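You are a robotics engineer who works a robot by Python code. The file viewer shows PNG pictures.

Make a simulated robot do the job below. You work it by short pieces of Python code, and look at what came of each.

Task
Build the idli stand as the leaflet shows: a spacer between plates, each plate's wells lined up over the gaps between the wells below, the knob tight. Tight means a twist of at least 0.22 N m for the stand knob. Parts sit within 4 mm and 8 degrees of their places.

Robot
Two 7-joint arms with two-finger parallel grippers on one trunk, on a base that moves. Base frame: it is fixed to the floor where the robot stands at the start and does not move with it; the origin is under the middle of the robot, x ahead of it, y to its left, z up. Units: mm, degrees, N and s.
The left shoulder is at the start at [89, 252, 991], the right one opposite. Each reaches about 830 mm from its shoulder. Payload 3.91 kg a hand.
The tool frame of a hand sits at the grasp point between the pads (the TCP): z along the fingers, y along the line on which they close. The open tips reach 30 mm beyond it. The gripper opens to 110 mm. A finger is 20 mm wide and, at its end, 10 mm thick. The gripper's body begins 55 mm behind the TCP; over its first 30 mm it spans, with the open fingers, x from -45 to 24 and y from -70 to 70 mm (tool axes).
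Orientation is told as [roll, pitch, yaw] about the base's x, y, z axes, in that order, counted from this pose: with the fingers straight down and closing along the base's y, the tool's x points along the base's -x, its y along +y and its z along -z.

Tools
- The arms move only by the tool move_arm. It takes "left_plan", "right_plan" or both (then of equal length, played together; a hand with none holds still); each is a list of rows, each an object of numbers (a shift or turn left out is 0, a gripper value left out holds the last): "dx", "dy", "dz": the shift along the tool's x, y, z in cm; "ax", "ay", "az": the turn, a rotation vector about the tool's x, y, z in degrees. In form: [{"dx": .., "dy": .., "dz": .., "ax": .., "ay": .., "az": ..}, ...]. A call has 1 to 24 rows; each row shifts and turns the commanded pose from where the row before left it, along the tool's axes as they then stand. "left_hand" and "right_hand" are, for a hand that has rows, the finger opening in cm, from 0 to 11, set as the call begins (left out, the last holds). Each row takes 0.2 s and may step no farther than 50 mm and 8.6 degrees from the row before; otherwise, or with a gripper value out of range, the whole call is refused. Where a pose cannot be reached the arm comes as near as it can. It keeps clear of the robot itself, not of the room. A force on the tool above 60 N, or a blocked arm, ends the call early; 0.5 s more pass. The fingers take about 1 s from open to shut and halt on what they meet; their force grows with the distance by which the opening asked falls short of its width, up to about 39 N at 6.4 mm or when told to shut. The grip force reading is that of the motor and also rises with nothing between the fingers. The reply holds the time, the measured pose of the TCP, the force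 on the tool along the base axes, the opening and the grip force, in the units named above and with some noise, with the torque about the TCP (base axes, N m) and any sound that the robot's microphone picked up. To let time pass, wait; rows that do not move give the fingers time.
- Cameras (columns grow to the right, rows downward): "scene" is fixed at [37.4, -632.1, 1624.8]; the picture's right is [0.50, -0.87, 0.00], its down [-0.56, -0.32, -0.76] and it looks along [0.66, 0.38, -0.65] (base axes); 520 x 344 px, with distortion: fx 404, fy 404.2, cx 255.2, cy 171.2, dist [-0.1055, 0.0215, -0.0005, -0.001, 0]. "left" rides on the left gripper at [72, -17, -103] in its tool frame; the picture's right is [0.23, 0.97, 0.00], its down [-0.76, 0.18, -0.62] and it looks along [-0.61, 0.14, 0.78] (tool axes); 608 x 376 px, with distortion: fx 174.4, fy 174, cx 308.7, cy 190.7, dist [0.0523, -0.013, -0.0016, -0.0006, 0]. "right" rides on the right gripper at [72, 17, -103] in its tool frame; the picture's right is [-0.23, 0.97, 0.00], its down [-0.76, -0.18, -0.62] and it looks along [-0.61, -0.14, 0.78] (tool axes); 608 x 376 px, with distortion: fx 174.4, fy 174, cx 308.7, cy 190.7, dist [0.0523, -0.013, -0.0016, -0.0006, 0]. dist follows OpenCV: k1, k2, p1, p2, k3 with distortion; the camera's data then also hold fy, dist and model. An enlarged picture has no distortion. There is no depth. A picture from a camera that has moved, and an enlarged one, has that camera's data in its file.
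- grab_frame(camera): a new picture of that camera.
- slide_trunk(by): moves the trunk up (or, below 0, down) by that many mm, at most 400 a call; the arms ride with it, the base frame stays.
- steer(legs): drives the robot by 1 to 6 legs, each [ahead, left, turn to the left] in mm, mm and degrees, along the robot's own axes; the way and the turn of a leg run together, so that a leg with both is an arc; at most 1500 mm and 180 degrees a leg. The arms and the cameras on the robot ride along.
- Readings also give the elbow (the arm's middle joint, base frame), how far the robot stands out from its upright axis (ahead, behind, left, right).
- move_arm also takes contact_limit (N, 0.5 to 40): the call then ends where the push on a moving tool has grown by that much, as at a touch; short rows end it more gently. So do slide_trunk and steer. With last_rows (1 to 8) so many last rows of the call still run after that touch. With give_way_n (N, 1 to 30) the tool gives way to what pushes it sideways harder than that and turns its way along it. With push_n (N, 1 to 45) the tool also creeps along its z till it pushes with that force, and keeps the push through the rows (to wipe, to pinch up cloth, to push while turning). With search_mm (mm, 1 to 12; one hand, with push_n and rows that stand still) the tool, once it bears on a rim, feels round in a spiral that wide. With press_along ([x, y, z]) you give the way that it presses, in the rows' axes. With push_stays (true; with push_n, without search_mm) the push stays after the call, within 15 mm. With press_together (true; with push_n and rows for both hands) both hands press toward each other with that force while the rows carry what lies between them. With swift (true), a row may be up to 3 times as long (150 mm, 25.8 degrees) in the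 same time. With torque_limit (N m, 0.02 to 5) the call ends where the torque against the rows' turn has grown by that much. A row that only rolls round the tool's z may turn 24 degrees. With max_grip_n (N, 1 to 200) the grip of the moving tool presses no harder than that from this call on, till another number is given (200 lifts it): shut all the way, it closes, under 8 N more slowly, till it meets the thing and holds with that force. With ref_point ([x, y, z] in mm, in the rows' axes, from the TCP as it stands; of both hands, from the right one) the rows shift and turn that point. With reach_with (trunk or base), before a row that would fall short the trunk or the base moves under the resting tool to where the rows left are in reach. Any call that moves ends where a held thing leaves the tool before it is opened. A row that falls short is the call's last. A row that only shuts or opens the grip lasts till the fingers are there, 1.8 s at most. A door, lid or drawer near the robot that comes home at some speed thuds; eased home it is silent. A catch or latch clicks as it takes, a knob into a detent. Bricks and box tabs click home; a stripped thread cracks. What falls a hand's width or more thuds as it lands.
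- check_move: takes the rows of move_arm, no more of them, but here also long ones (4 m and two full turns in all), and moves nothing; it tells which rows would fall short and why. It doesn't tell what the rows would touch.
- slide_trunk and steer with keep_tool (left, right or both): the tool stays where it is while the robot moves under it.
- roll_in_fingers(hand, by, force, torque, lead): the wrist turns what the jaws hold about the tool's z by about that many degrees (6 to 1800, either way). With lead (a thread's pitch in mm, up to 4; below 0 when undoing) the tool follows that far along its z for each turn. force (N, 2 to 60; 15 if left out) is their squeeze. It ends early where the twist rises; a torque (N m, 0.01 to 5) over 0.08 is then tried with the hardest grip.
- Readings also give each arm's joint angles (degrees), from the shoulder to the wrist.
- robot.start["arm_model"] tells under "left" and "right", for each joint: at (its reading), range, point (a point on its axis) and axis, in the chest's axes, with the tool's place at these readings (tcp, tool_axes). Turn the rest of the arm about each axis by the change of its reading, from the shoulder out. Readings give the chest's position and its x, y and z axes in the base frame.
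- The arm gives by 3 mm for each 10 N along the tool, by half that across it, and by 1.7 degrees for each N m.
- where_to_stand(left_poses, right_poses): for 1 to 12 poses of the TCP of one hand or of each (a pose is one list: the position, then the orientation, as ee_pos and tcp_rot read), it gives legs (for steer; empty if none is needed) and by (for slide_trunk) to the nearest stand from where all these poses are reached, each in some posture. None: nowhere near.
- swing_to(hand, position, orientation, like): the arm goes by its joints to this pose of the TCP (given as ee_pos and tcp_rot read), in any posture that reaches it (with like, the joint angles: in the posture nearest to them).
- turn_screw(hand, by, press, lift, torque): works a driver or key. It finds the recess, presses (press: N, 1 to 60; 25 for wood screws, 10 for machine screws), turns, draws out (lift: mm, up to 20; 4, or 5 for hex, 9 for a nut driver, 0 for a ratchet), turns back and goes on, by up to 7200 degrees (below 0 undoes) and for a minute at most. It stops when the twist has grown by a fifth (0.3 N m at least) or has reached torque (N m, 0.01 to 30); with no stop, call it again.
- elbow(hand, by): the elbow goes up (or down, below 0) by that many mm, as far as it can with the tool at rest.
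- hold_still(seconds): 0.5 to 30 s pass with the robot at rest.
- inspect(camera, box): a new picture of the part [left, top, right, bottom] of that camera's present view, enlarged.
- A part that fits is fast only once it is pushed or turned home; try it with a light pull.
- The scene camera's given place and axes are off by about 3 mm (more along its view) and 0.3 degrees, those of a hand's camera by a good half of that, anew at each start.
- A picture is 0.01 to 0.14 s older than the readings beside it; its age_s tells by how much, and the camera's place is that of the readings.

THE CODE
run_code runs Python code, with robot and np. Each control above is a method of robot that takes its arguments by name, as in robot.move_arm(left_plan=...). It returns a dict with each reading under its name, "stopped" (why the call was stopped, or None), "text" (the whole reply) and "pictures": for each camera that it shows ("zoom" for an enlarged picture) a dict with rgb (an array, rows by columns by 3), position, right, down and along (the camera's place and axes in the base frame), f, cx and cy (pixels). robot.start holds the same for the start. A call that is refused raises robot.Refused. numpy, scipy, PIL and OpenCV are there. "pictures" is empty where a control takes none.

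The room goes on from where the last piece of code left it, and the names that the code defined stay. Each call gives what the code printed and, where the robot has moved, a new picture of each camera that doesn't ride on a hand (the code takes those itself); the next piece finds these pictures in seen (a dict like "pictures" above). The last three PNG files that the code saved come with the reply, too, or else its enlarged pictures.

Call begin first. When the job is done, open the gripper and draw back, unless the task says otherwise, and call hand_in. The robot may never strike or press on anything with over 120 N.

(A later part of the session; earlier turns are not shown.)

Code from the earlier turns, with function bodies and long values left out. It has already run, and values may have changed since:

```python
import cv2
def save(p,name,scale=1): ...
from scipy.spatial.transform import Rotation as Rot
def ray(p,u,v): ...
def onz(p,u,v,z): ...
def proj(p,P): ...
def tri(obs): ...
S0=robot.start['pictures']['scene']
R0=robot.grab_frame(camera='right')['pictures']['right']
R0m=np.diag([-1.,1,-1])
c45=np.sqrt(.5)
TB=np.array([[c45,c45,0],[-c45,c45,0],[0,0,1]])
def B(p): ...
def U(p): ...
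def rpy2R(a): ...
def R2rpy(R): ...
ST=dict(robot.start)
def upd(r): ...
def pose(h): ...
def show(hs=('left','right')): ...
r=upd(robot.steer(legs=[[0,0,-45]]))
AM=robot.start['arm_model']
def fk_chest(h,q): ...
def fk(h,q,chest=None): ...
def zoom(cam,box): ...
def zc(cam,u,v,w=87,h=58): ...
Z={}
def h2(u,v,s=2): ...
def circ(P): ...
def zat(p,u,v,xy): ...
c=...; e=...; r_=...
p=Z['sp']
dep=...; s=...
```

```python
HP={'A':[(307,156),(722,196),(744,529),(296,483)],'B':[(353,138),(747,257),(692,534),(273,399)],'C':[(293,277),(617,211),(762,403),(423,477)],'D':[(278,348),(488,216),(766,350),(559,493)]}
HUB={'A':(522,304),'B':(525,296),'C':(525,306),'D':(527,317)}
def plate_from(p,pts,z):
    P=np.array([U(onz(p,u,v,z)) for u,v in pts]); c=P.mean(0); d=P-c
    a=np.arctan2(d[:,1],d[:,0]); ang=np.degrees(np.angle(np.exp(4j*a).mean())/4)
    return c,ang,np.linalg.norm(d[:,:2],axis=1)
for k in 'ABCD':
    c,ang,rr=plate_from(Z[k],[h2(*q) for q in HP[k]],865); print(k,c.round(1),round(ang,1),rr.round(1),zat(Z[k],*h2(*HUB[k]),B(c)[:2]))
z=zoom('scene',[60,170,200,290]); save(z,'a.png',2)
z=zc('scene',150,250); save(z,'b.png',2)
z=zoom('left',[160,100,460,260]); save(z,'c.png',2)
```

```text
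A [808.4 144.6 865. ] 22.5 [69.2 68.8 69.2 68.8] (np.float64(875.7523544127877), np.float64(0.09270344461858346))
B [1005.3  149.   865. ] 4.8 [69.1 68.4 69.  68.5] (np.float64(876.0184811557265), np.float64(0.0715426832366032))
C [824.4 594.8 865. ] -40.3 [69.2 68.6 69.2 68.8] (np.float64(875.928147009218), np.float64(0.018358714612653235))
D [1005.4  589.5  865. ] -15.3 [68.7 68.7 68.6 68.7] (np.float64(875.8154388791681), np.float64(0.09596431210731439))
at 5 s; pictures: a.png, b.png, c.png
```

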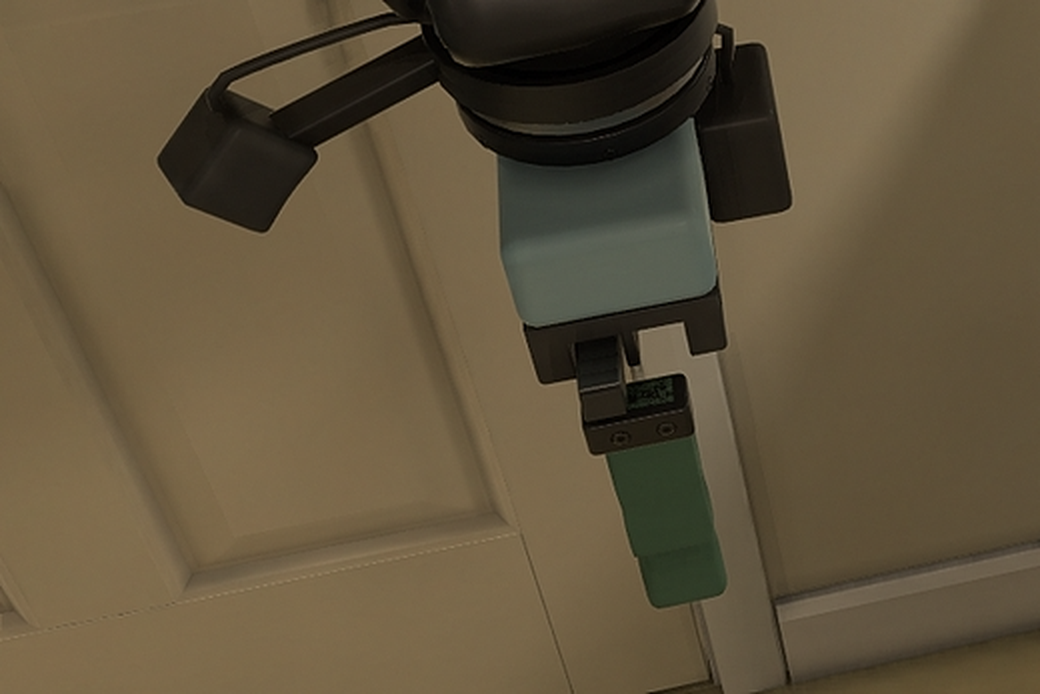

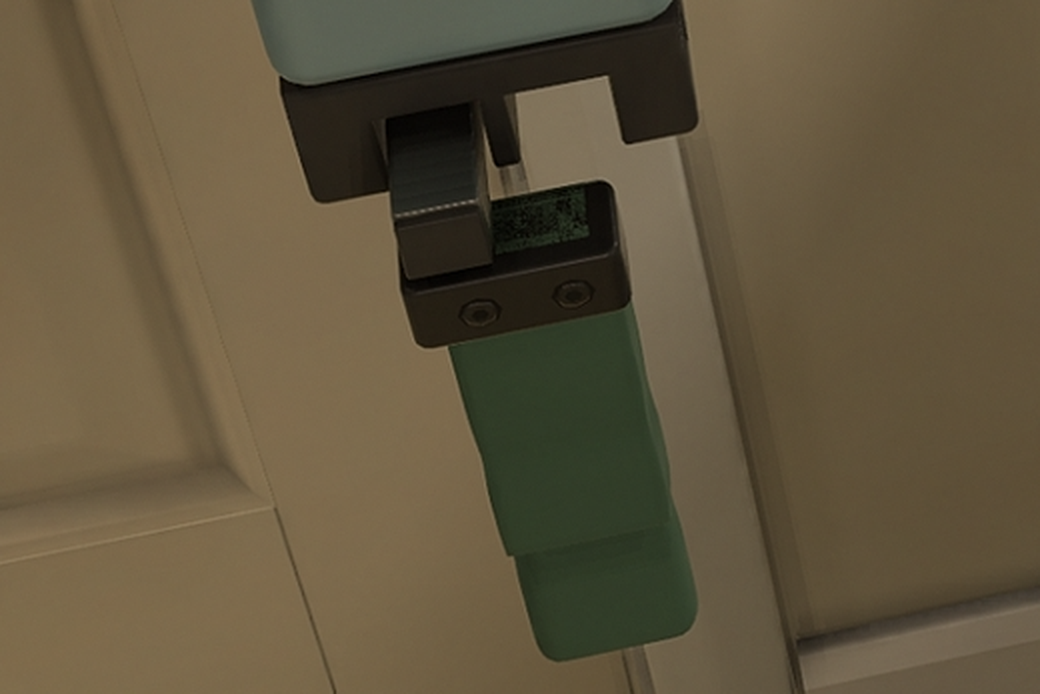

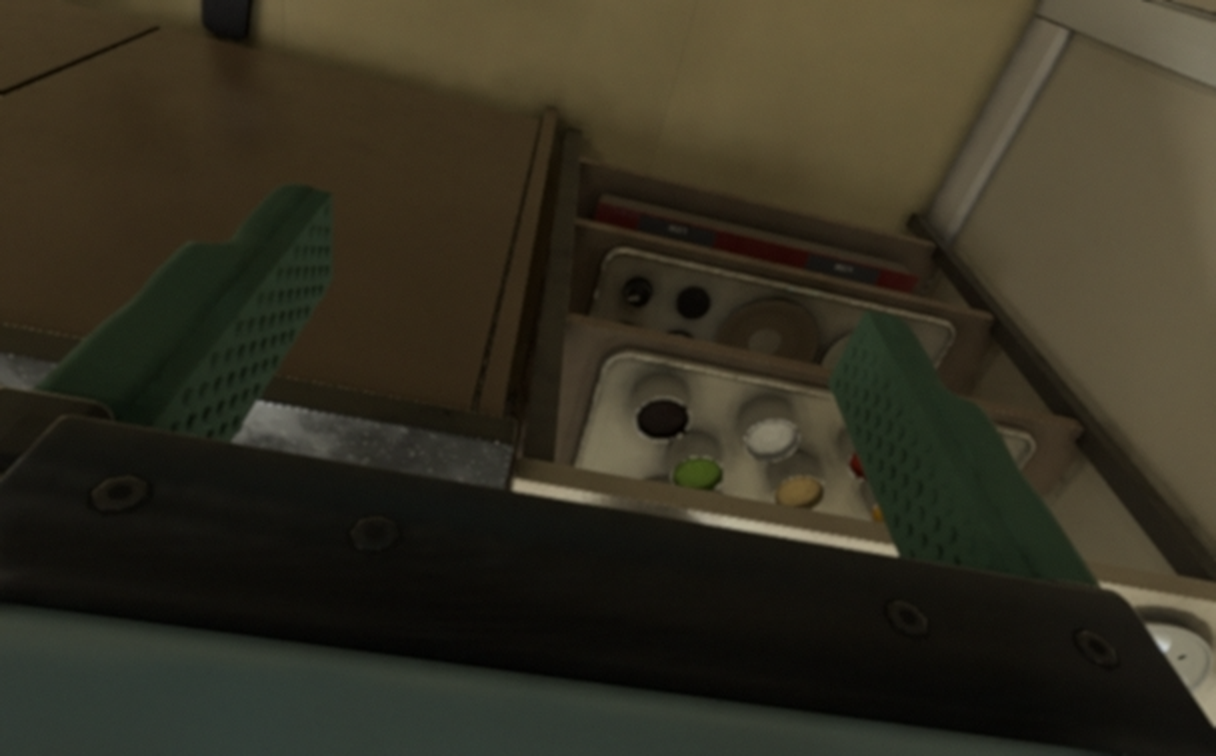

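```python
from scipy.optimize import least_squares
def toolR(yaw,tilt,flip=True):
    # in the table frame: heading yaw, tilt from straight down; flip: camera ahead/on top
    hd=np.array([np.cos(np.radians(yaw)),np.sin(np.radians(yaw)),0]); t=np.radians(tilt)
    z=hd*np.sin(t)+np.array([0,0,-np.cos(t)]); x=hd*np.cos(t)+np.array([0,0,np.sin(t)])
    if not flip: x=-x
    return TB@np.stack([x,np.cross(z,x),z],1)
def ik(h,p,R,q0,chest=None,w=0.02):
    rg=np.array(AM[h]['range']); q0=np.clip(np.array(q0,float),rg[:,0]+1,rg[:,1]-1)
    def f(q):
        pp,RR,_=fk(h,q,chest); return np.r_[pp-p,Rot.from_matrix(RR@R.T).as_rotvec()*300,w*(q-q0)]
    s=least_squares(f,q0,bounds=(rg[:,0],rg[:,1])); return s.x,np.linalg.norm(s.fun[:6])
def chest_at(u,v):
    a=np.array([[0.8922,0,-0.4515],[0,1,0],[0.4515,0,0.8922]]).T
    return B([u+47,v,1145]),TB@a
ch=chest_at(330,100)
def tcp_for(corner,R): return B(corner)-R@np.array([-10,0,30.])
for name,c,yaw in [('A',(808,145,866),-15),('B',(1005,149,866),-10),('C',(824,595,866),20),('D',(1005,590,866),20),('sp',(1075,439,853),0),('top',(849,382,1020),0),('bot',(849,382,882),0)]:
    R=toolR(yaw,45); 
    for q0 in ([40,20,0,90,0,30,0],[60,40,-50,90,0,30,0],[90,40,-80,90,-60,60,-90]):
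        q,e=ik('left',tcp_for(c,R),R,q0,ch); print(name,q.round(),round(e,1),U(fk('left',q,ch)[2][3]).round())
print(U(onz(R0,205,48,0)),U(onz(R0,205,48,100)))
z=robot.grab_frame(camera='right')['pictures']['right']; save(z,'a.png',2)
z=robot.grab_frame(camera='left')['pictures']['left']; save(z,'b.png',2)
```

```text
A [  75.   27.  -70.  128. -164.   93.   65.] 0.0 [633. 476. 937.]
A [ 115.   27. -110.  128.   30.  -78.  -80.] 0.0 [ 705.  476. 1118.]
A [  75.   27.  -70.  128. -164.   93.   65.] 0.0 [633. 476. 937.]
B [  79.   13.  -54.   86. -161.   75.   43.] 0.0 [667. 403. 949.]
B [ 113.   20. -103.   86.   42.  -57. -103.] 0.0 [ 717.  437. 1107.]
B [  80.   14.  -56.   86. -160.   75.   45.] 0.0 [670. 407. 954.]
C [ -6. 126. -11. 122.  14. -36. -53.] 0.0 [ 524.  625. 1279.]
C [  57.   89.  -50.  122. -147.   53.   76.] 0.0 [ 426.  684. 1121.]
C [  87.   89.  -80.  122. -147.   53.   76.] 0.0 [ 427.  684. 1124.]
D [  67.   47.  -28.   83. -150.   66.   36.] 0.0 [566. 588. 972.]
D [  81.   57.  -56.   83. -141.   58.   50.] 0.0 [ 567.  619. 1033.]
D [  76.   55.  -47.   83. -143.   60.   46.] 0.0 [ 566.  613. 1016.]
sp [  78.   34.  -41.   72. -144.   59.   24.] 0.0 [633. 524. 976.]
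sp [  92.   42.  -68.   72. -134.   50.   37.] 0.0 [ 641.  554. 1033.]
sp [  84.   39.  -54.   72. -139.   54.   30.] 0.0 [ 636.  542. 1004.]
top [ -10.  123.   38.  133. -121.   56.   84.] 0.0 [ 531.  622. 1278.]
top [  89.   62.  -48.  133. -129.   90.   59.] 0.0 [ 562.  634. 1072.]
top [  89.   61.  -47.  133. -129.   90.   59.] 0.0 [ 562.  633. 1069.]
bot [  44.   42.  -20.  131. -157.   87.   39.] 0.0 [499. 567. 902.]
bot [  90.   66.  -78.  131.   31.  -70. -107.] 0.0 [ 541.  645. 1069.]
bot [  41.   32.  -12.  131. -161.   91.   29.] 0.0 [492. 521. 865.]
[ 721.91819375 -481.5073609     0.        ] [ 697.55672011 -443.81259775  100.        ]
at 5 s; pictures: a.png, b.png
```

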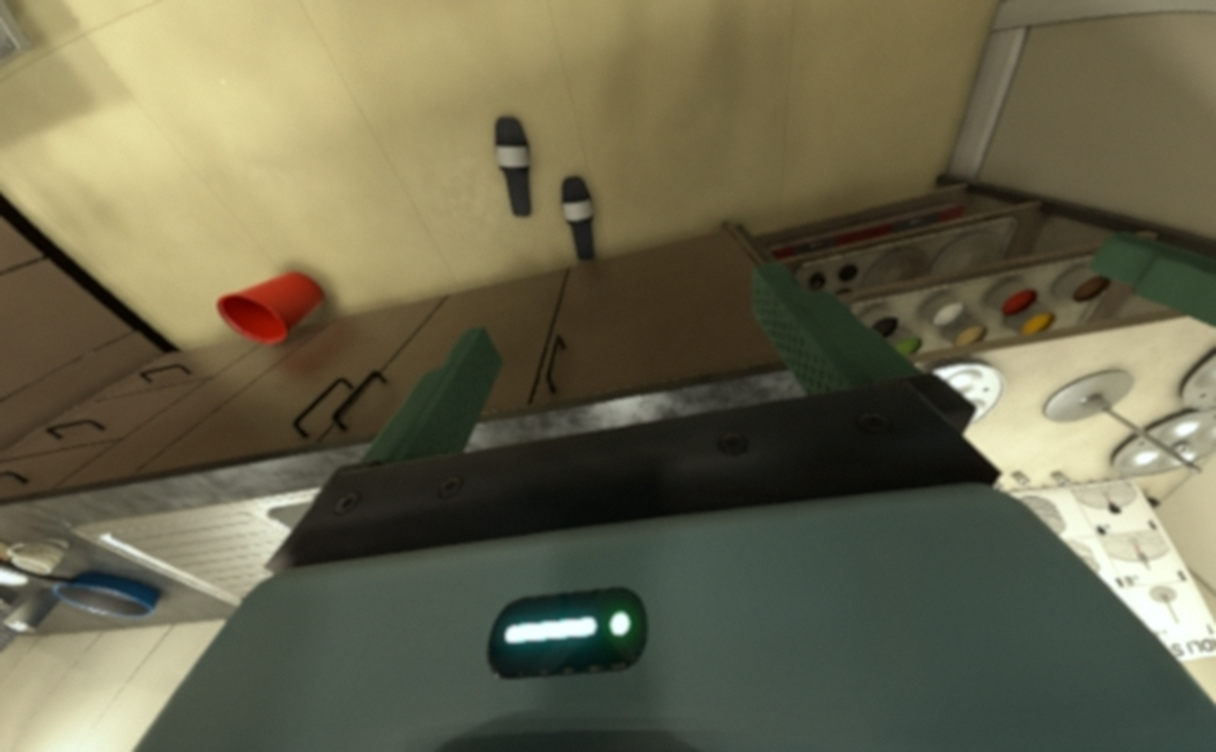

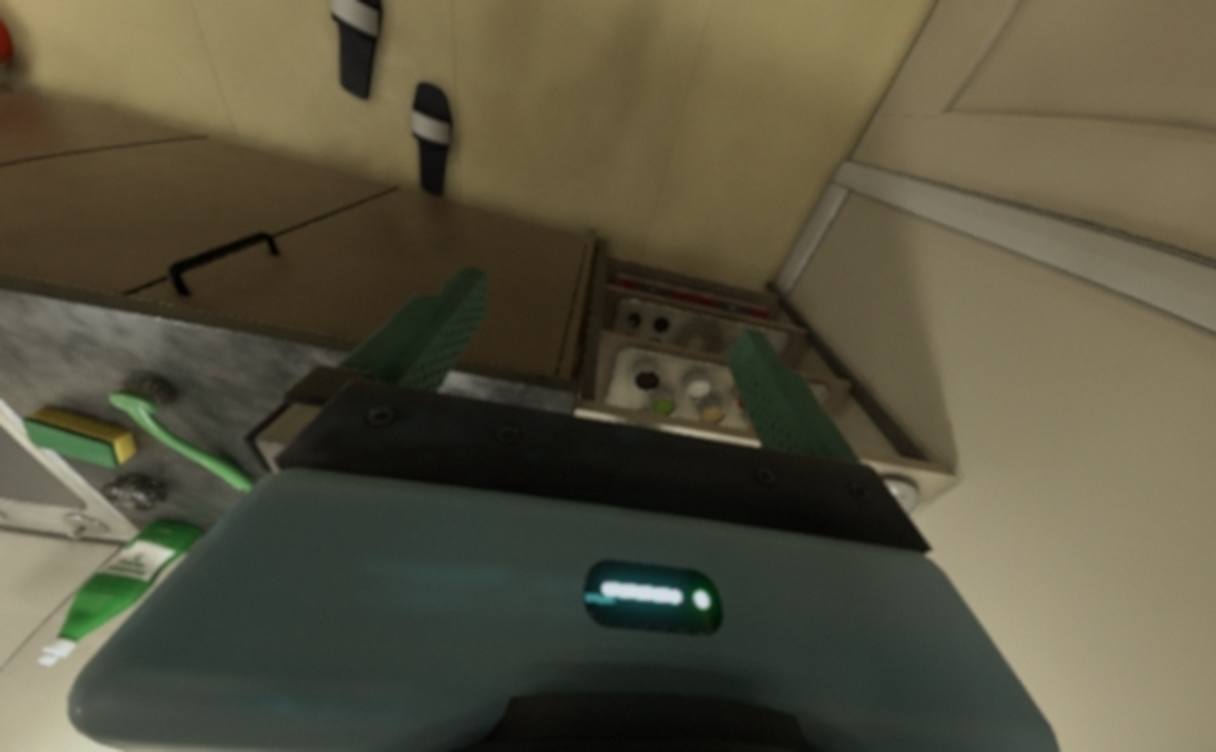

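```python
X,e=tri([(S0,88,95),(R0,590,190)]); print('handle',U(X),e)
RL=toolR(0,45); pL=B([470,250,1130])
q,e=ik('left',pL,RL,[85,45,-50,110,-135,70,50]); print(q.round(),e,U(fk('left',q)[2][3]))
RR=toolR(0,45); pR=B([430,-250,1050])
q2,e=ik('right',pR,RR,[50,30,30,120,150,70,-40]); print(q2.round(),e,U(fk('right',q2)[2][3]))
q3,e=ik('right',pR,RR,[50,30,30,120,-30,-70,140]); print(q3.round(),e,U(fk('right',q3)[2][3]))
```

```text
handle [  35.16683565 2069.91984995  328.13711816] [np.float64(12.874268348797203), np.float64(12.874268348797242)]
[ 103.   53.  -45.  135. -118.  106.   64.] 0.006545286349336948 [ 277.39618136  507.00188642 1103.85414254]
[ 54. -23.   6. 144. 156. 115. -26.] 50.35984167135172 [ 230.30874937 -123.61106634  875.46557212]
[  54.  -23.    6.  144.  -24. -115.  154.] 50.31404465482336 [ 230.32442796 -123.61649577  875.47280354]
at 5 s; pictures: none, as the robot has not moved
```

```python
def onv(p,u,v,V):
    o,d=ray(p,u,v); o=U(o); d=U(d); return o+d*(V-o[1])/d[1]
print(onv(S0,88,95,720),onv(R0,590,190,720),onv(S0,88,95,760),onv(R0,590,190,760))
print('door frame',onv(S0,115,0,705),onv(S0,170,285,705))
print('table left edge',U(onz(Z['C'],*h2(35,222),850)),U(onz(Z['D'],*h2(1000,85),850)))
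z=zoom('scene',[0,0,200,140]); save(z,'a.png',2)
pR=B([560,-300,1050])
for q0 in ([50,30,30,120,150,70,-40],[50,30,30,120,-30,-70,140],[50,30,-30,120,-150,70,40],[50,30,-30,120,30,-70,-140]):
    q2,e=ik('right',pR,RR,q0); print(q2.round(),e,U(fk('right',q2)[2][3]))
```

```text
[ 266.86897905  720.         1031.91744587] [280.85809731 720.         970.72726563] [ 259.62527749  760.         1011.12396837] [273.9557269 760.        951.6247155]
door frame [ 401.15276008  705.         1301.76992025] [372.76599518 705.          32.8694886 ]
table left edge [713.68269194 706.82736601 850.        ] [1216.59109504  704.65588248  850.        ]
[ 72. -15.  20. 121. 164. 115. -28.] 0.005266817642832942 [ 313.35943772 -172.15217404  926.86610697]
[  71.  -15.   20.  121.  -15. -115.  153.] 0.005320002858160208 [ 313.16056411 -175.10894323  925.53873098]
[  73.   43.  -22.  121. -140.  100.   37.] 0.004827655361306063 [ 265.93773092 -469.5762529   981.90737633]
[  73.   43.  -22.  121.   40. -100. -143.] 0.0048272443765321514 [ 265.96772914 -469.54157695  981.89732974]
at 5 s; pictures: a.png
```

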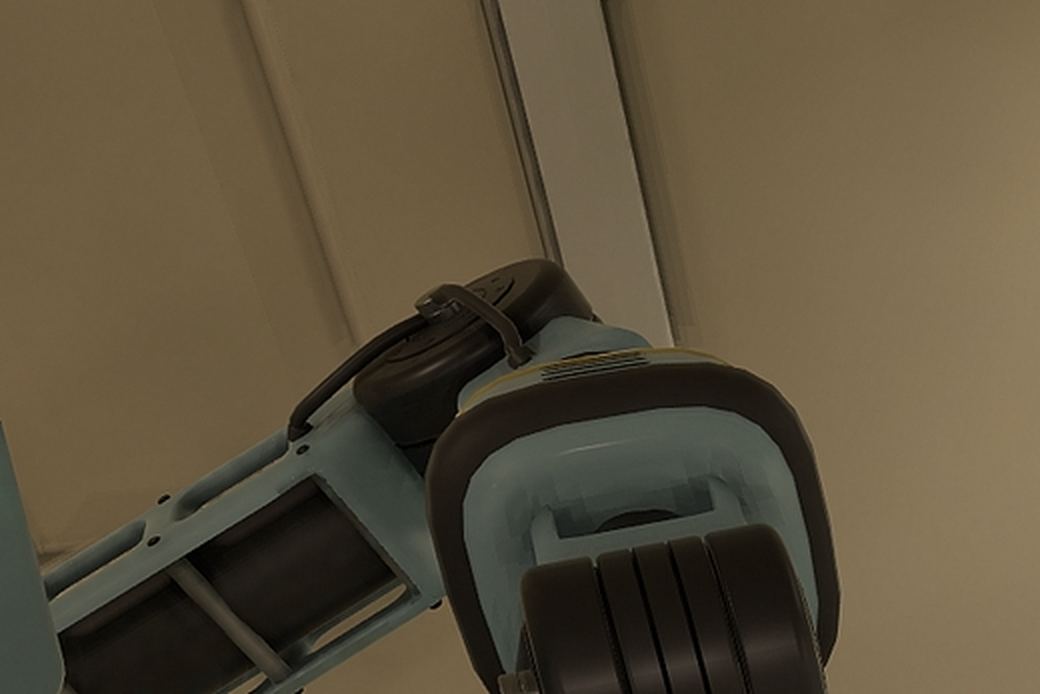

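```python
def swing(h,p,R,like=None):
    kw=dict(hand=h,position=[float(x) for x in p],orientation=[float(x) for x in R2rpy(R)])
    if like is not None: kw['like']=[float(x) for x in like]
    return upd(robot.swing_to(**kw))
pL=B([520,230,1130]); q,e=ik('left',pL,RL,[95,45,-50,120,-125,90,55]); print(q.round(),e)
r=swing('left',pL,RL,q); show()
pR=B([500,-300,1090]); RR=toolR(10,40); q2,e=ik('right',pR,RR,[85,50,-35,125,-130,100,50]); print(q2.round(),e)
r=swing('right',pR,RR,q2); show(); print(r['text'])
```

```text
[ 104.   46.  -49.  125. -124.  104.   60.] 0.00221677692686855
left uvz [ 520.2  229.3 1128.7] z [ 0.706 -0.001 -0.708] x [0.708 0.001 0.706] elb [ 292.  496. 1136.] q [ 114.   51.  -60.  125. -119.   97.   64.] open 110.1 gf 0.0 F [ 0.1  0.5 -0.1] T [ 0.01 -0.01  0.  ]
right uvz [ 367.8 -291.8 1204.1] z [-0.     0.002 -1.   ] x [-1.    -0.005  0.   ] elb [ 123. -477. 1374.] q [ 19. 134.  35. 114. 139. -89.  41.] open 110.3 gf 0.1 F [-0.6 -0.  -0.3] T [ 0.01 -0.01 -0.01]
[  83.   58.  -27.  128. -115.   98.   40.] 0.003222703674939173
left uvz [ 520.2  229.  1128.9] z [ 0.706 -0.002 -0.708] x [ 0.708 -0.     0.706] elb [ 293.  495. 1134.] q [ 113.   51.  -60.  125. -119.   97.   64.] open 110.1 gf 0.0 F [ 0.4 -0.3 -0.5] T [-0.03  0.01 -0.02]
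right uvz [ 500.2 -300.2 1091.4] z [ 0.634  0.111 -0.765] x [0.754 0.13  0.644] elb [ 225. -539. 1082.] q [  89.   63.  -37.  128. -112.   92.   43.] open 110.3 gf 0.0 F [-0.4  0.3  0.4] T [ 0.05 -0.01  0.03]
time_s: 16.7
left_ee_pos: [529.8, -205.9, 1128.9]
left_tcp_rot: [0.1, 44.9, 135.0]
left_ft_force: [0.1, -0.5, -0.5]
left_wrist_torque: [-0.01, 0.03, -0.02]
left_opening: 110.1
left_grasp_force: 0.0
left_joint angles: [113.1, 50.8, -60.0, 125.2, -119.4, 97.3, 64.3]
left_elbow: [557.3, 142.9, 1134.3]
right_ee_pos: [141.4, -566.0, 1091.4]
right_tcp_rot: [-0.1, 40.1, 144.8]
right_ft_force: [-0.1, 0.5, 0.4]
right_wrist_torque: [0.03, -0.04, 0.03]
right_opening: 110.3
right_grasp_force: 0.0
right_joint angles: [89.2, 63.0, -36.7, 127.5, -112.3, 91.5, 42.6]
right_elbow: [-221.6, -540.3, 1082.4]
trunk travel left (down, up): [-399.0, 115.0]
robot x, y, heading: [-3.6, 1.4, -44.8]
stands out: [550.0, 291.0, 568.0, 619.0]
chest position: [33.1, -32.7, 1145.5]
chest axes: [[0.6335, -0.628, -0.452], [0.7041, 0.7101, 0.0], [0.321, -0.3183, 0.892]]
at 17 s; pictures: scene
```

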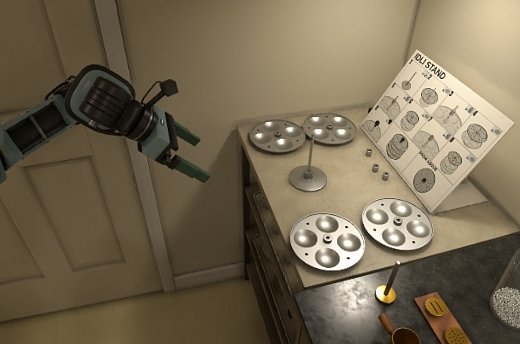

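```python
r=upd(robot.steer(legs=[[290,20,0]])); show(); print(ST['robot x, y, heading'],ST['stands out'],U(ST['chest position']))
def grab(c): return robot.grab_frame(camera=c)['pictures'][c]
L1=grab('left'); save(L1,'a.png',2); R1=grab('right'); save(R1,'b.png',2)
```

```text
left uvz [ 810.1  249.  1130.8] z [ 0.707 -0.003 -0.707] x [ 0.707 -0.001  0.707] elb [ 585.  515. 1136.] q [ 113.   51.  -60.  125. -119.   97.   64.] open 110.1 gf 0.2 F [0.1 0.  0.9] T [-0.01 -0.    0.02]
right uvz [ 789.1 -280.4 1089.5] z [ 0.634  0.113 -0.765] x [0.754 0.128 0.644] elb [ 515. -519. 1079.] q [  89.   63.  -37.  128. -112.   92.   43.] open 110.3 gf 0.1 F [-0.4 -0.9 -0.8] T [0.02 0.02 0.  ]
[220.6, -189.2, -45.0] [550.0, 291.0, 568.0, 619.0] [ 335.59287835   20.78893937 1145.3       ]
at 19 s; pictures: scene, a.png, b.png
```

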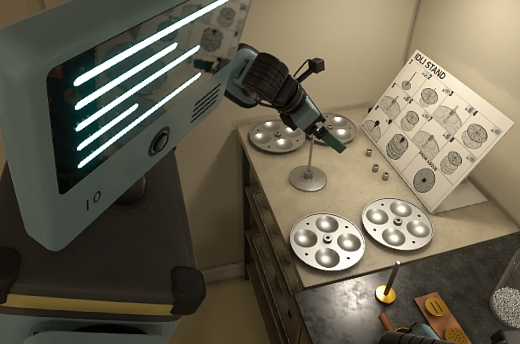

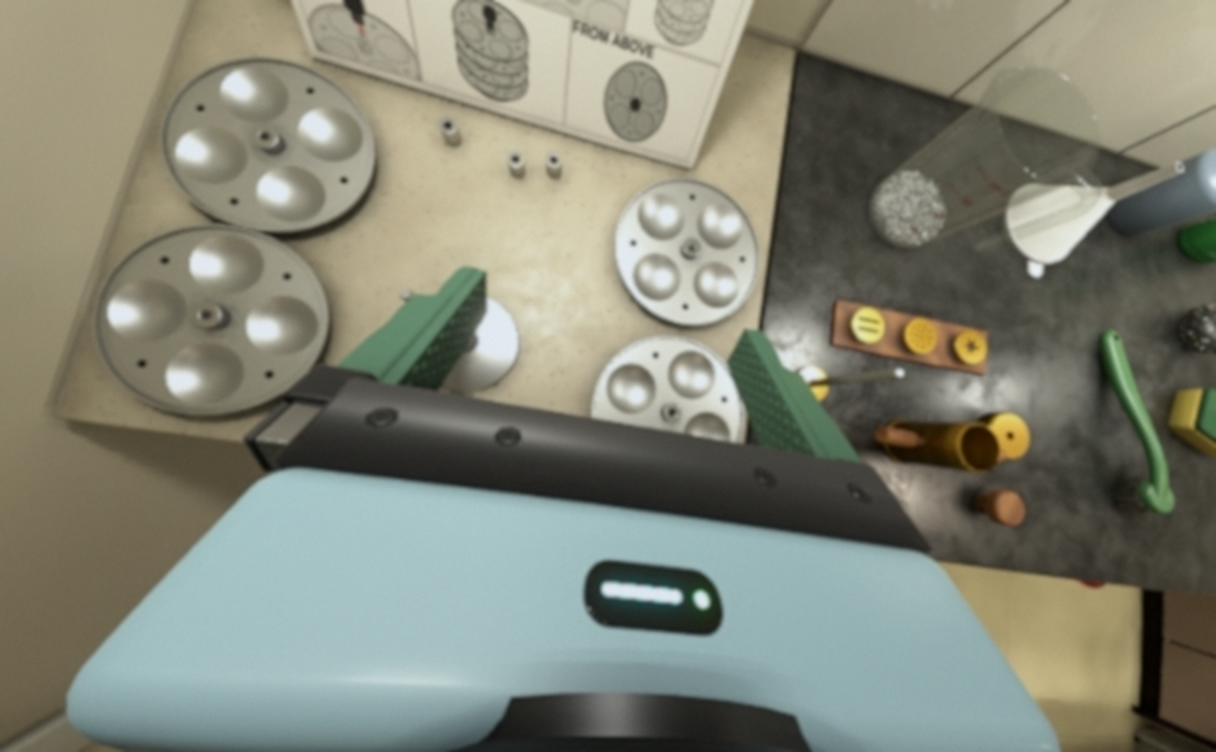

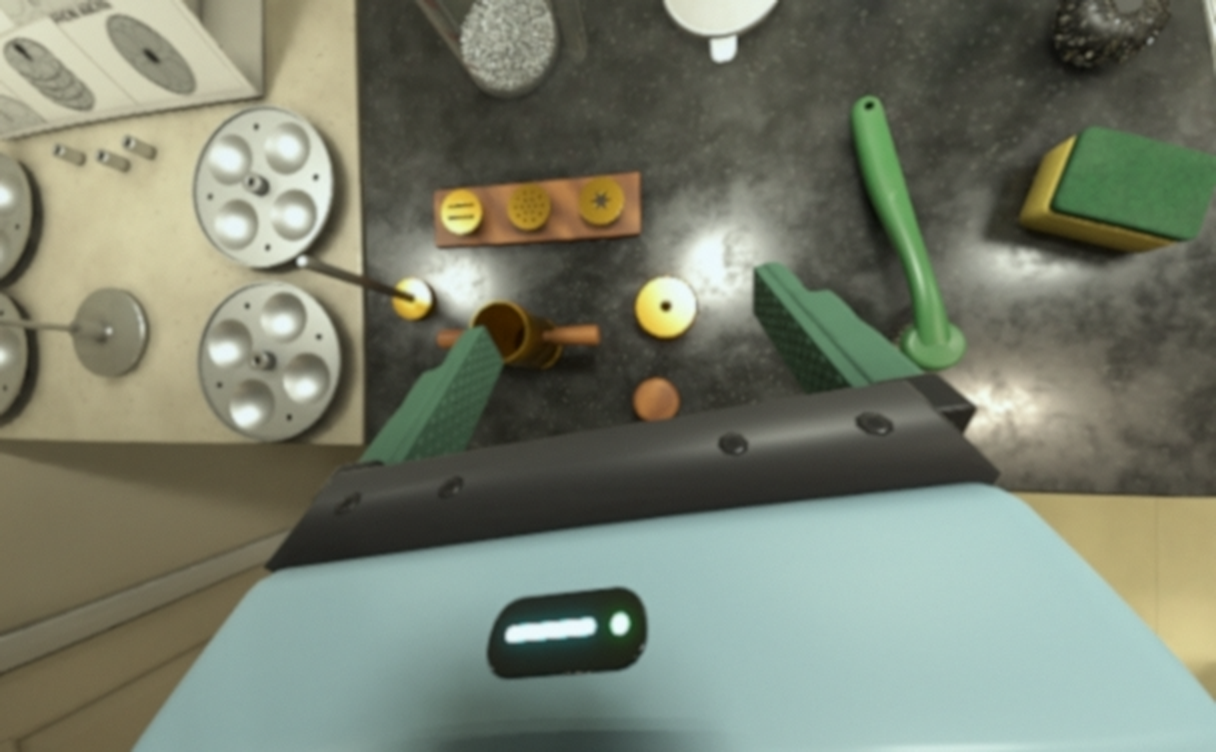

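```python
def rows_between(p0,R0_,p1,R1_,step=35,astep=6,ease=True,n=None):
    rv=Rot.from_matrix(R1_@R0_.T).as_rotvec(); d=np.linalg.norm(p1-p0); a=np.degrees(np.linalg.norm(rv))
    if n is None:
        n=int(np.ceil(max(d/step,a/astep,1e-6)*(1.3 if ease else 1))); n=max(n,1)
    t=np.arange(n+1)/n
    s=(0.45*t+0.55*(3*t*t-2*t**3)) if ease else t
    rows=[];pp,RR_=p0,R0_
    for k in range(1,n+1):
        pn=p0+(p1-p0)*s[k]; Rn=Rot.from_rotvec(rv*s[k]).as_matrix()@R0_
        dd=RR_.T@(pn-pp)/10; aa=np.degrees(Rot.from_matrix(RR_.T@Rn).as_rotvec())
        rows.append(dict(dx=float(dd[0]),dy=float(dd[1]),dz=float(dd[2]),ax=float(aa[0]),ay=float(aa[1]),az=float(aa[2]))); pp,RR_=pn,Rn
    return rows
def mv(h,rows,grip=None,**kw):
    a={h+'_plan':rows}; 
    if grip is not None: a[h+'_hand']=grip/10
    return upd(robot.move_arm(**a,**kw))
ZR=dict(dx=0,dy=0,dz=0,ax=0,ay=0,az=0)
def goto(h,p,R=None,grip=None,step=35,astep=6,ease=True,chunk=24,**kw):
    p0,R0_=pose(h); R=R0_ if R is None else R
    rows=rows_between(p0,R0_,np.array(p,float),R,step,astep,ease)
    for i in range(0,len(rows),chunk):
        r=mv(h,rows[i:i+chunk],grip,**kw)
        if r['stopped']: print('STOP',r['stopped']); break
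        if h=='left' and U(ST['left_elbow'])[1]>615: print('ELBOW near wall',U(ST['left_elbow'])); r['stopped']='elbow'; break
    return r
def err(h,p,R):
    pp,RR_=pose(h); return U(pp-p).round(1), np.degrees(U(Rot.from_matrix(RR_@R.T).as_rotvec())).round(2)
t=B([870,200,1060]); r=goto('left',t,toolR(0,45)); print(r['text']); print(err('left',t,toolR(0,45))); show(['left'])
print(r['pictures'].keys())
L2=grab('left'); save(L2,'a.png',2)
```

```text
time_s: 20.3
left_ee_pos: [756.3, -477.2, 1058.4]
left_tcp_rot: [0.0, 45.0, 134.9]
left_ft_force: [0.6, 1.0, -0.9]
left_wrist_torque: [0.01, -0.02, 0.02]
left_opening: 110.1
left_grasp_force: 0.1
left_joint angles: [106.7, 40.6, -67.3, 114.9, -132.7, 90.7, 65.2]
left_elbow: [770.2, -108.3, 1099.1]
right_ee_pos: [359.7, -756.0, 1089.9]
right_tcp_rot: [-0.3, 40.1, 144.7]
right_ft_force: [0.5, -0.1, 0.3]
right_wrist_torque: [0.02, -0.03, 0.0]
right_opening: 110.3
right_grasp_force: 0.0
right_joint angles: [89.2, 63.0, -36.6, 127.6, -112.3, 91.5, 42.6]
right_elbow: [-3.6, -733.0, 1081.3]
left joints allow a turn about the tool's z of: [270.0, -140.0]
trunk travel left (down, up): [-399.0, 115.0]
robot x, y, heading: [221.0, -189.4, -45.0]
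stands out: [611.0, 291.0, 521.0, 619.0]
chest position: [251.9, -222.4, 1145.4]
chest axes: [[0.6317, -0.6299, -0.4519], [0.7061, 0.7081, 0.0], [0.32, -0.3191, 0.8921]]
(array([ 2.2, -2.6, -1.6]), array([ 0. , -0. , -0.1]))
left uvz [ 872.2  197.4 1058.4] z [ 0.707 -0.001 -0.707] x [ 0.707 -0.001  0.707] elb [ 621.  468. 1099.] q [ 107.   41.  -67.  115. -133.   91.   65.] open 110.1 gf 0.1 F [-0.3  1.1 -0.9] T [ 0.02 -0.01  0.02]
dict_keys([])
at 20 s; pictures: scene, a.png
```

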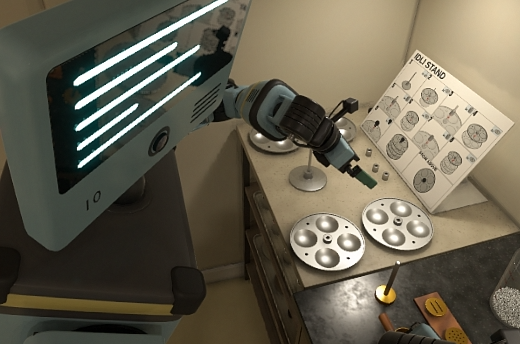

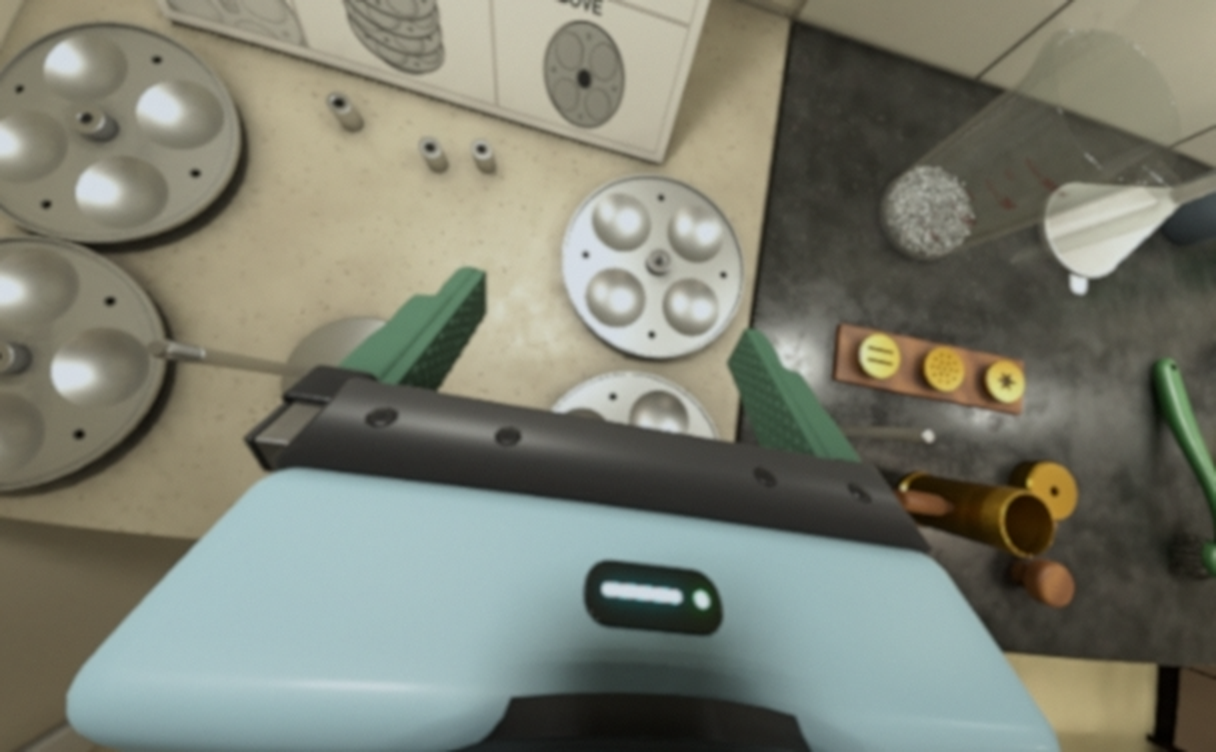

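```python
for i in range(5):
    r=upd(robot.hold_still(seconds=0.5)); print(U(r['left_ee_pos']).round(1),r['left_tcp_rot'],r['left_ft_force'], r['robot x, y, heading'])
PL={'A':(808.4,144.6,22.5),'B':(1005.3,149,4.8),'C':(824.4,594.8,-40.3),'D':(1005.4,589.5,-15.3)}
def holes(k,z=865):
    u,v,a=PL[k]; return [B([u+69*np.cos(np.radians(a+90*i)),v+69*np.sin(np.radians(a+90*i)),z]) for i in range(4)]
def zoom_at(cam,ref,P,w=100):
    u,v=proj(ref,P)[0]; H,W=ref['rgb'].shape[:2]; h=w*H/W
    u=np.clip(u,w/2,W-w/2); v=np.clip(v,h/2,H-h/2)
    return zoom(cam,[u-w/2,v-h/2,u+w/2,v+h/2])
z=zoom_at('left',L2,B([1005,149,865]),160); save(z,'a.png',2); print({k:v for k,v in z.items() if k!='rgb'},z['rgb'].shape)
print(proj(z,holes('B'))*2)
z2=zoom_at('left',L2,B([1005,149,865]),160);print({k:v for k,v in z2.items() if k!='rgb'})
z3=zoom_at('left',L2,B([1005,589,865]),160); save(z3,'b.png',2); print({k:v for k,v in z3.items() if k!='rgb'}); print(proj(z3,holes('D'))*2)
```

```text
[ 872.1  197.7 1058.4] [0.1, 45.0, 134.9] [0.1, -0.1, -0.9] [221.0, -189.4, -45.0]
[ 872.2  197.8 1058.4] [0.1, 45.0, 134.9] [-0.2, 0.0, -0.3] [221.0, -189.4, -45.0]
[ 872.1  197.8 1058.5] [0.1, 45.0, 134.9] [0.1, -0.9, 0.1] [221.0, -189.4, -45.0]
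[ 872.2  197.8 1058.5] [0.1, 45.0, 134.9] [-0.3, 0.1, 1.0] [221.0, -189.4, -45.0]
[ 872.2  197.8 1058.5] [0.1, 45.0, 134.9] [0.4, 0.0, 0.5] [221.0, -189.4, -45.0]
{'position': array([ 753.1, -449.3, 1182.6]), 'right': array([-0.5771, -0.8002,  0.1629]), 'down': array([-0.8165,  0.5692, -0.0968]), 'along': array([-0.0153, -0.1889, -0.9819]), 'f': 670.4, 'cx': 231.7, 'cy': 400.9, 'age_s': 0.035} (378, 608, 3)
[[625.36795229 115.66624559]
 [337.08009575 329.85737214]
 [590.69727367 635.32426934]
 [863.31965983 407.10555249]]
{'position': array([ 753.1, -449.3, 1182.6]), 'right': array([-0.5771, -0.8002,  0.1629]), 'down': array([-0.8165,  0.5692, -0.0968]), 'along': array([-0.0153, -0.1889, -0.9819]), 'f': 670.4, 'cx': 231.7, 'cy': 400.9, 'age_s': 0.035}
{'position': array([ 753.1, -449.3, 1182.6]), 'right': array([-0.5771, -0.8002,  0.1629]), 'down': array([-0.8165,  0.5692, -0.0968]), 'along': array([-0.0153, -0.1889, -0.9819]), 'f': 635.5, 'cx': 1121.7, 'cy': 632.0, 'age_s': 0.035}
[[634.8501586  164.20168059]
 [100.9477728  243.56287535]
 [234.47010348 667.64018817]
 [766.27298138 560.20656189]]
at 23 s; pictures: scene, a.png, b.png
```

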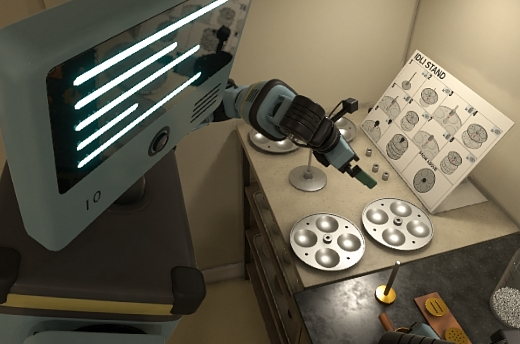

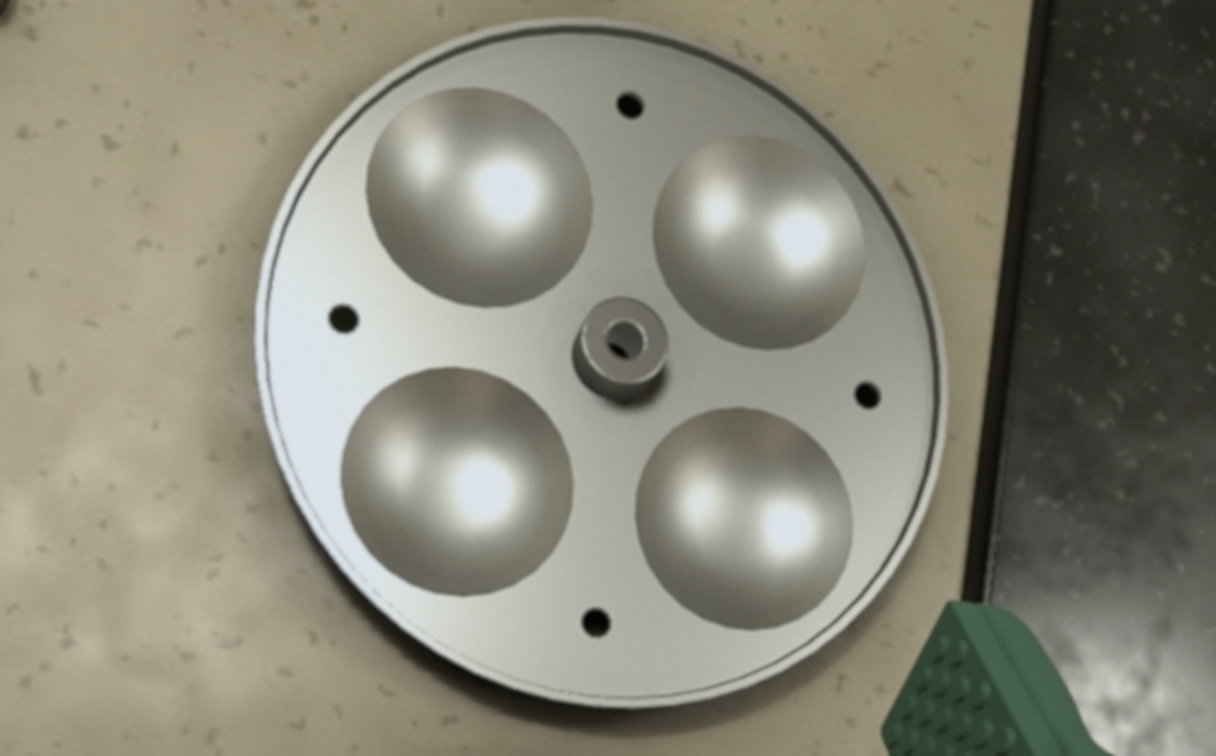

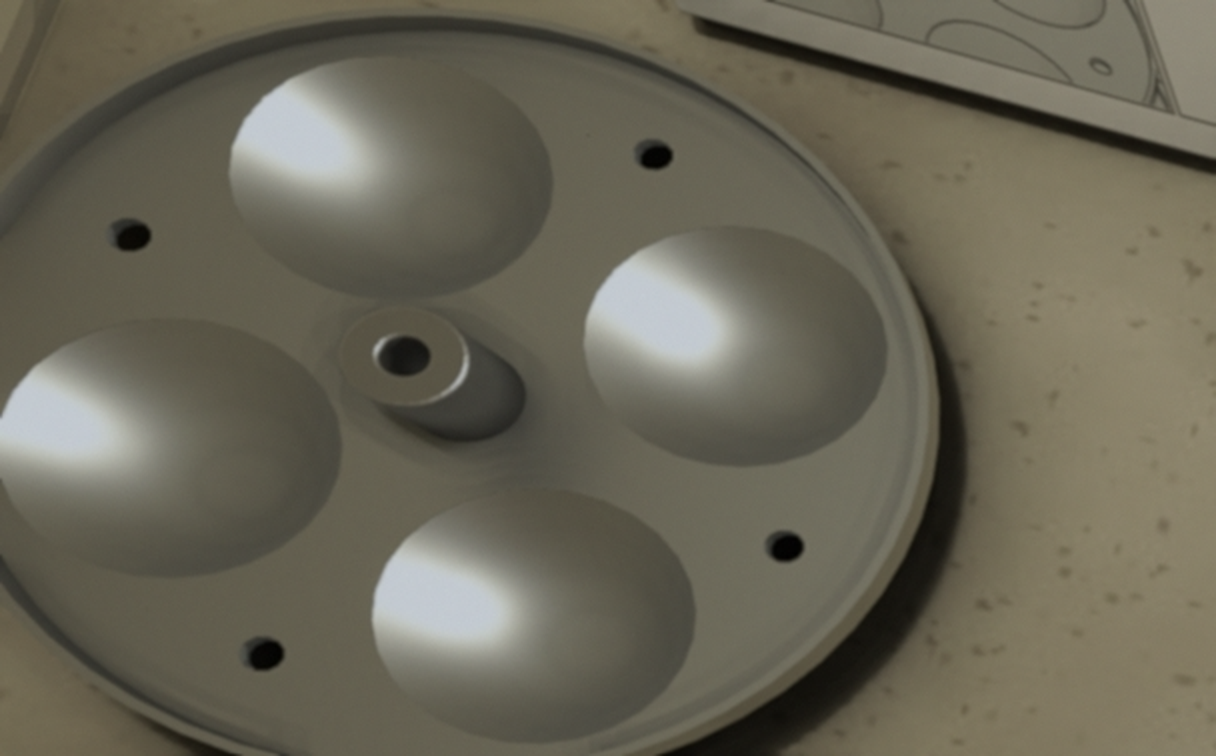

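```python
def gray(p): return p['rgb'].astype(float).mean(2)
def find_dark(p,P,rad=3.3,search=7):
    # centre of a dark round hole near the projection of P (horizontal hole of radius rad)
    g=gray(p); H,W=g.shape; uv=proj(p,P)[0]
    ring=proj(p,[P+rad*np.array([np.cos(a),np.sin(a),0]) for a in np.linspace(0,2*np.pi,24,endpoint=False)])
    rp=np.linalg.norm(ring-uv,axis=1); area=cv2.contourArea(ring.astype(np.float32)); S=int(rp.max()*(search/rad+1.5))+2
    x0,y0=int(uv[0])-S,int(uv[1])-S
    xa,ya,xb,yb=max(x0,0),max(y0,0),min(x0+2*S+1,W),min(y0+2*S+1,H)
    if xb-xa<8 or yb-ya<8: return None
    w=cv2.GaussianBlur(g[ya:yb,xa:xb],(0,0),0.7); bg=np.median(w); 
    best=None
    th=(bg+w.min())/2
    n,lab,st,cen=cv2.connectedComponentsWithStats((w<th).astype(np.uint8))
    for i in range(1,n):
        x,y,ww,hh,a=st[i]
        if x==0 or y==0 or x+ww>=w.shape[1] or y+hh>=w.shape[0]: continue
        if not(0.4*area<a<1.6*area): continue
        c=cen[i]+[xa,ya]; d=np.linalg.norm(c-uv)
        if best is None or d<best[1]: best=(c,d,a/area)
    return None if best is None else best[0]
VIEWS=[]
ROD=B([849,382,1004]); SP={1:(1074.9,439.3),2:(1058.9,365.5),3:(1069.8,324.1)}
def collect(h='left',plates='ABCD'):
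    upd(robot.hold_still(seconds=0.5))
    ref=grab(h); p,R=pose(h); out=dict(h=h,p=p,R=R,ref=ref,z={})
    for k in plates:
        c=np.mean(holes(k),0); uv=proj(ref,c)[0]
        if (c-ref['position'])@ref['along']<50 or not(30<uv[0]<578 and 10<uv[1]<230): continue
        e=proj(ref,holes(k)); w=max(np.ptp(e[:,0]),np.ptp(e[:,1])*608/376)*1.3
        out['z'][k]=zoom_at(h,ref,c,min(max(w,100),400))
    for k,P in (('rod',ROD),('sp',B([1066,375,868]))):
        uv=proj(ref,P)[0]
        if 10<uv[0]<598 and 5<uv[1]<230: out['z'][k]=zoom_at(h,ref,P,100 if k=='rod' else 140)
    VIEWS.append(out); return out
collect()
for (u,v,z,yaw,tilt) in [(790,190,1050,-25,45),(820,250,1070,25,30),(800,380,1080,0,45),(850,420,1080,30,45),(930,430,1070,15,30),(900,330,1090,-20,55)]:
    r=goto('left',B([u,v,z]),toolR(yaw,tilt)); show(['left'])
    if r['stopped']: break
    o=collect(); print(o['z'].keys())
save(VIEWS[3]['ref'],'a.png',2); save(VIEWS[5]['ref'],'b.png',2)
```

```text
left uvz [ 788.   194.  1049.4] z [ 0.643 -0.294 -0.707] x [ 0.64  -0.3    0.707] elb [ 565.  527. 1095.] q [ 103.   54.  -64.  132. -121.   77.   50.] open 110.1 gf 0.0 F [-0.3 -0.   0.4] T [ 0.01 -0.01 -0.02]
dict_keys(['A', 'B', 'rod', 'sp'])
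left uvz [ 820.1  248.6 1071.1] z [ 0.454  0.21  -0.866] x [0.786 0.363 0.5  ] elb [ 612.  483. 1158.] q [ 121.   44.  -76.  114. -112.  105.   89.] open 110.1 gf 0.0 F [ 0.4 -0.1  0.1] T [-0.01 -0.01 -0.01]
dict_keys(['A', 'B', 'C', 'rod'])
left uvz [ 799.9  378.2 1078.8] z [ 0.706  0.001 -0.708] x [ 0.708 -0.001  0.706] elb [ 456.  592. 1144.] q [ 113.   77.  -72.  127. -116.   74.   52.] open 110.1 gf 0.1 F [-0.5  0.6 -1.1] T [-0.01 -0.   -0.01]
dict_keys(['A', 'B', 'C', 'D', 'rod', 'sp'])
left uvz [ 848.4  420.7 1079.5] z [ 0.612  0.352 -0.708] x [0.614 0.353 0.706] elb [ 515.  565. 1144.] q [ 118.   66.  -77.  115. -127.   92.   74.] open 110.1 gf 0.2 F [0.6 0.4 0.3] T [-0.   -0.01 -0.02]
dict_keys(['B', 'C', 'D', 'rod', 'sp'])
left uvz [ 931.5  430.3 1071.7] z [ 0.482  0.134 -0.866] x [0.836 0.227 0.5  ] elb [ 570.  529. 1146.] q [ 119.   54.  -75.   85. -112.   85.   43.] open 110.1 gf 0.1 F [ 0.5 -0.4 -0.4] T [ 0.02 -0.01 -0.02]
dict_keys(['B', 'C', 'D', 'sp'])
left uvz [ 898.8  329.6 1088.8] z [ 0.769 -0.283 -0.574] x [ 0.538 -0.198  0.819] elb [ 513.  565. 1129.] q [ 111.   66.  -72.  109. -111.   53.   28.] open 110.1 gf 0.0 F [-0.6 -0.   0.2] T [-0.03  0.01  0.  ]
dict_keys(['B', 'D', 'sp'])
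at 38 s; pictures: scene, a.png, b.png
```

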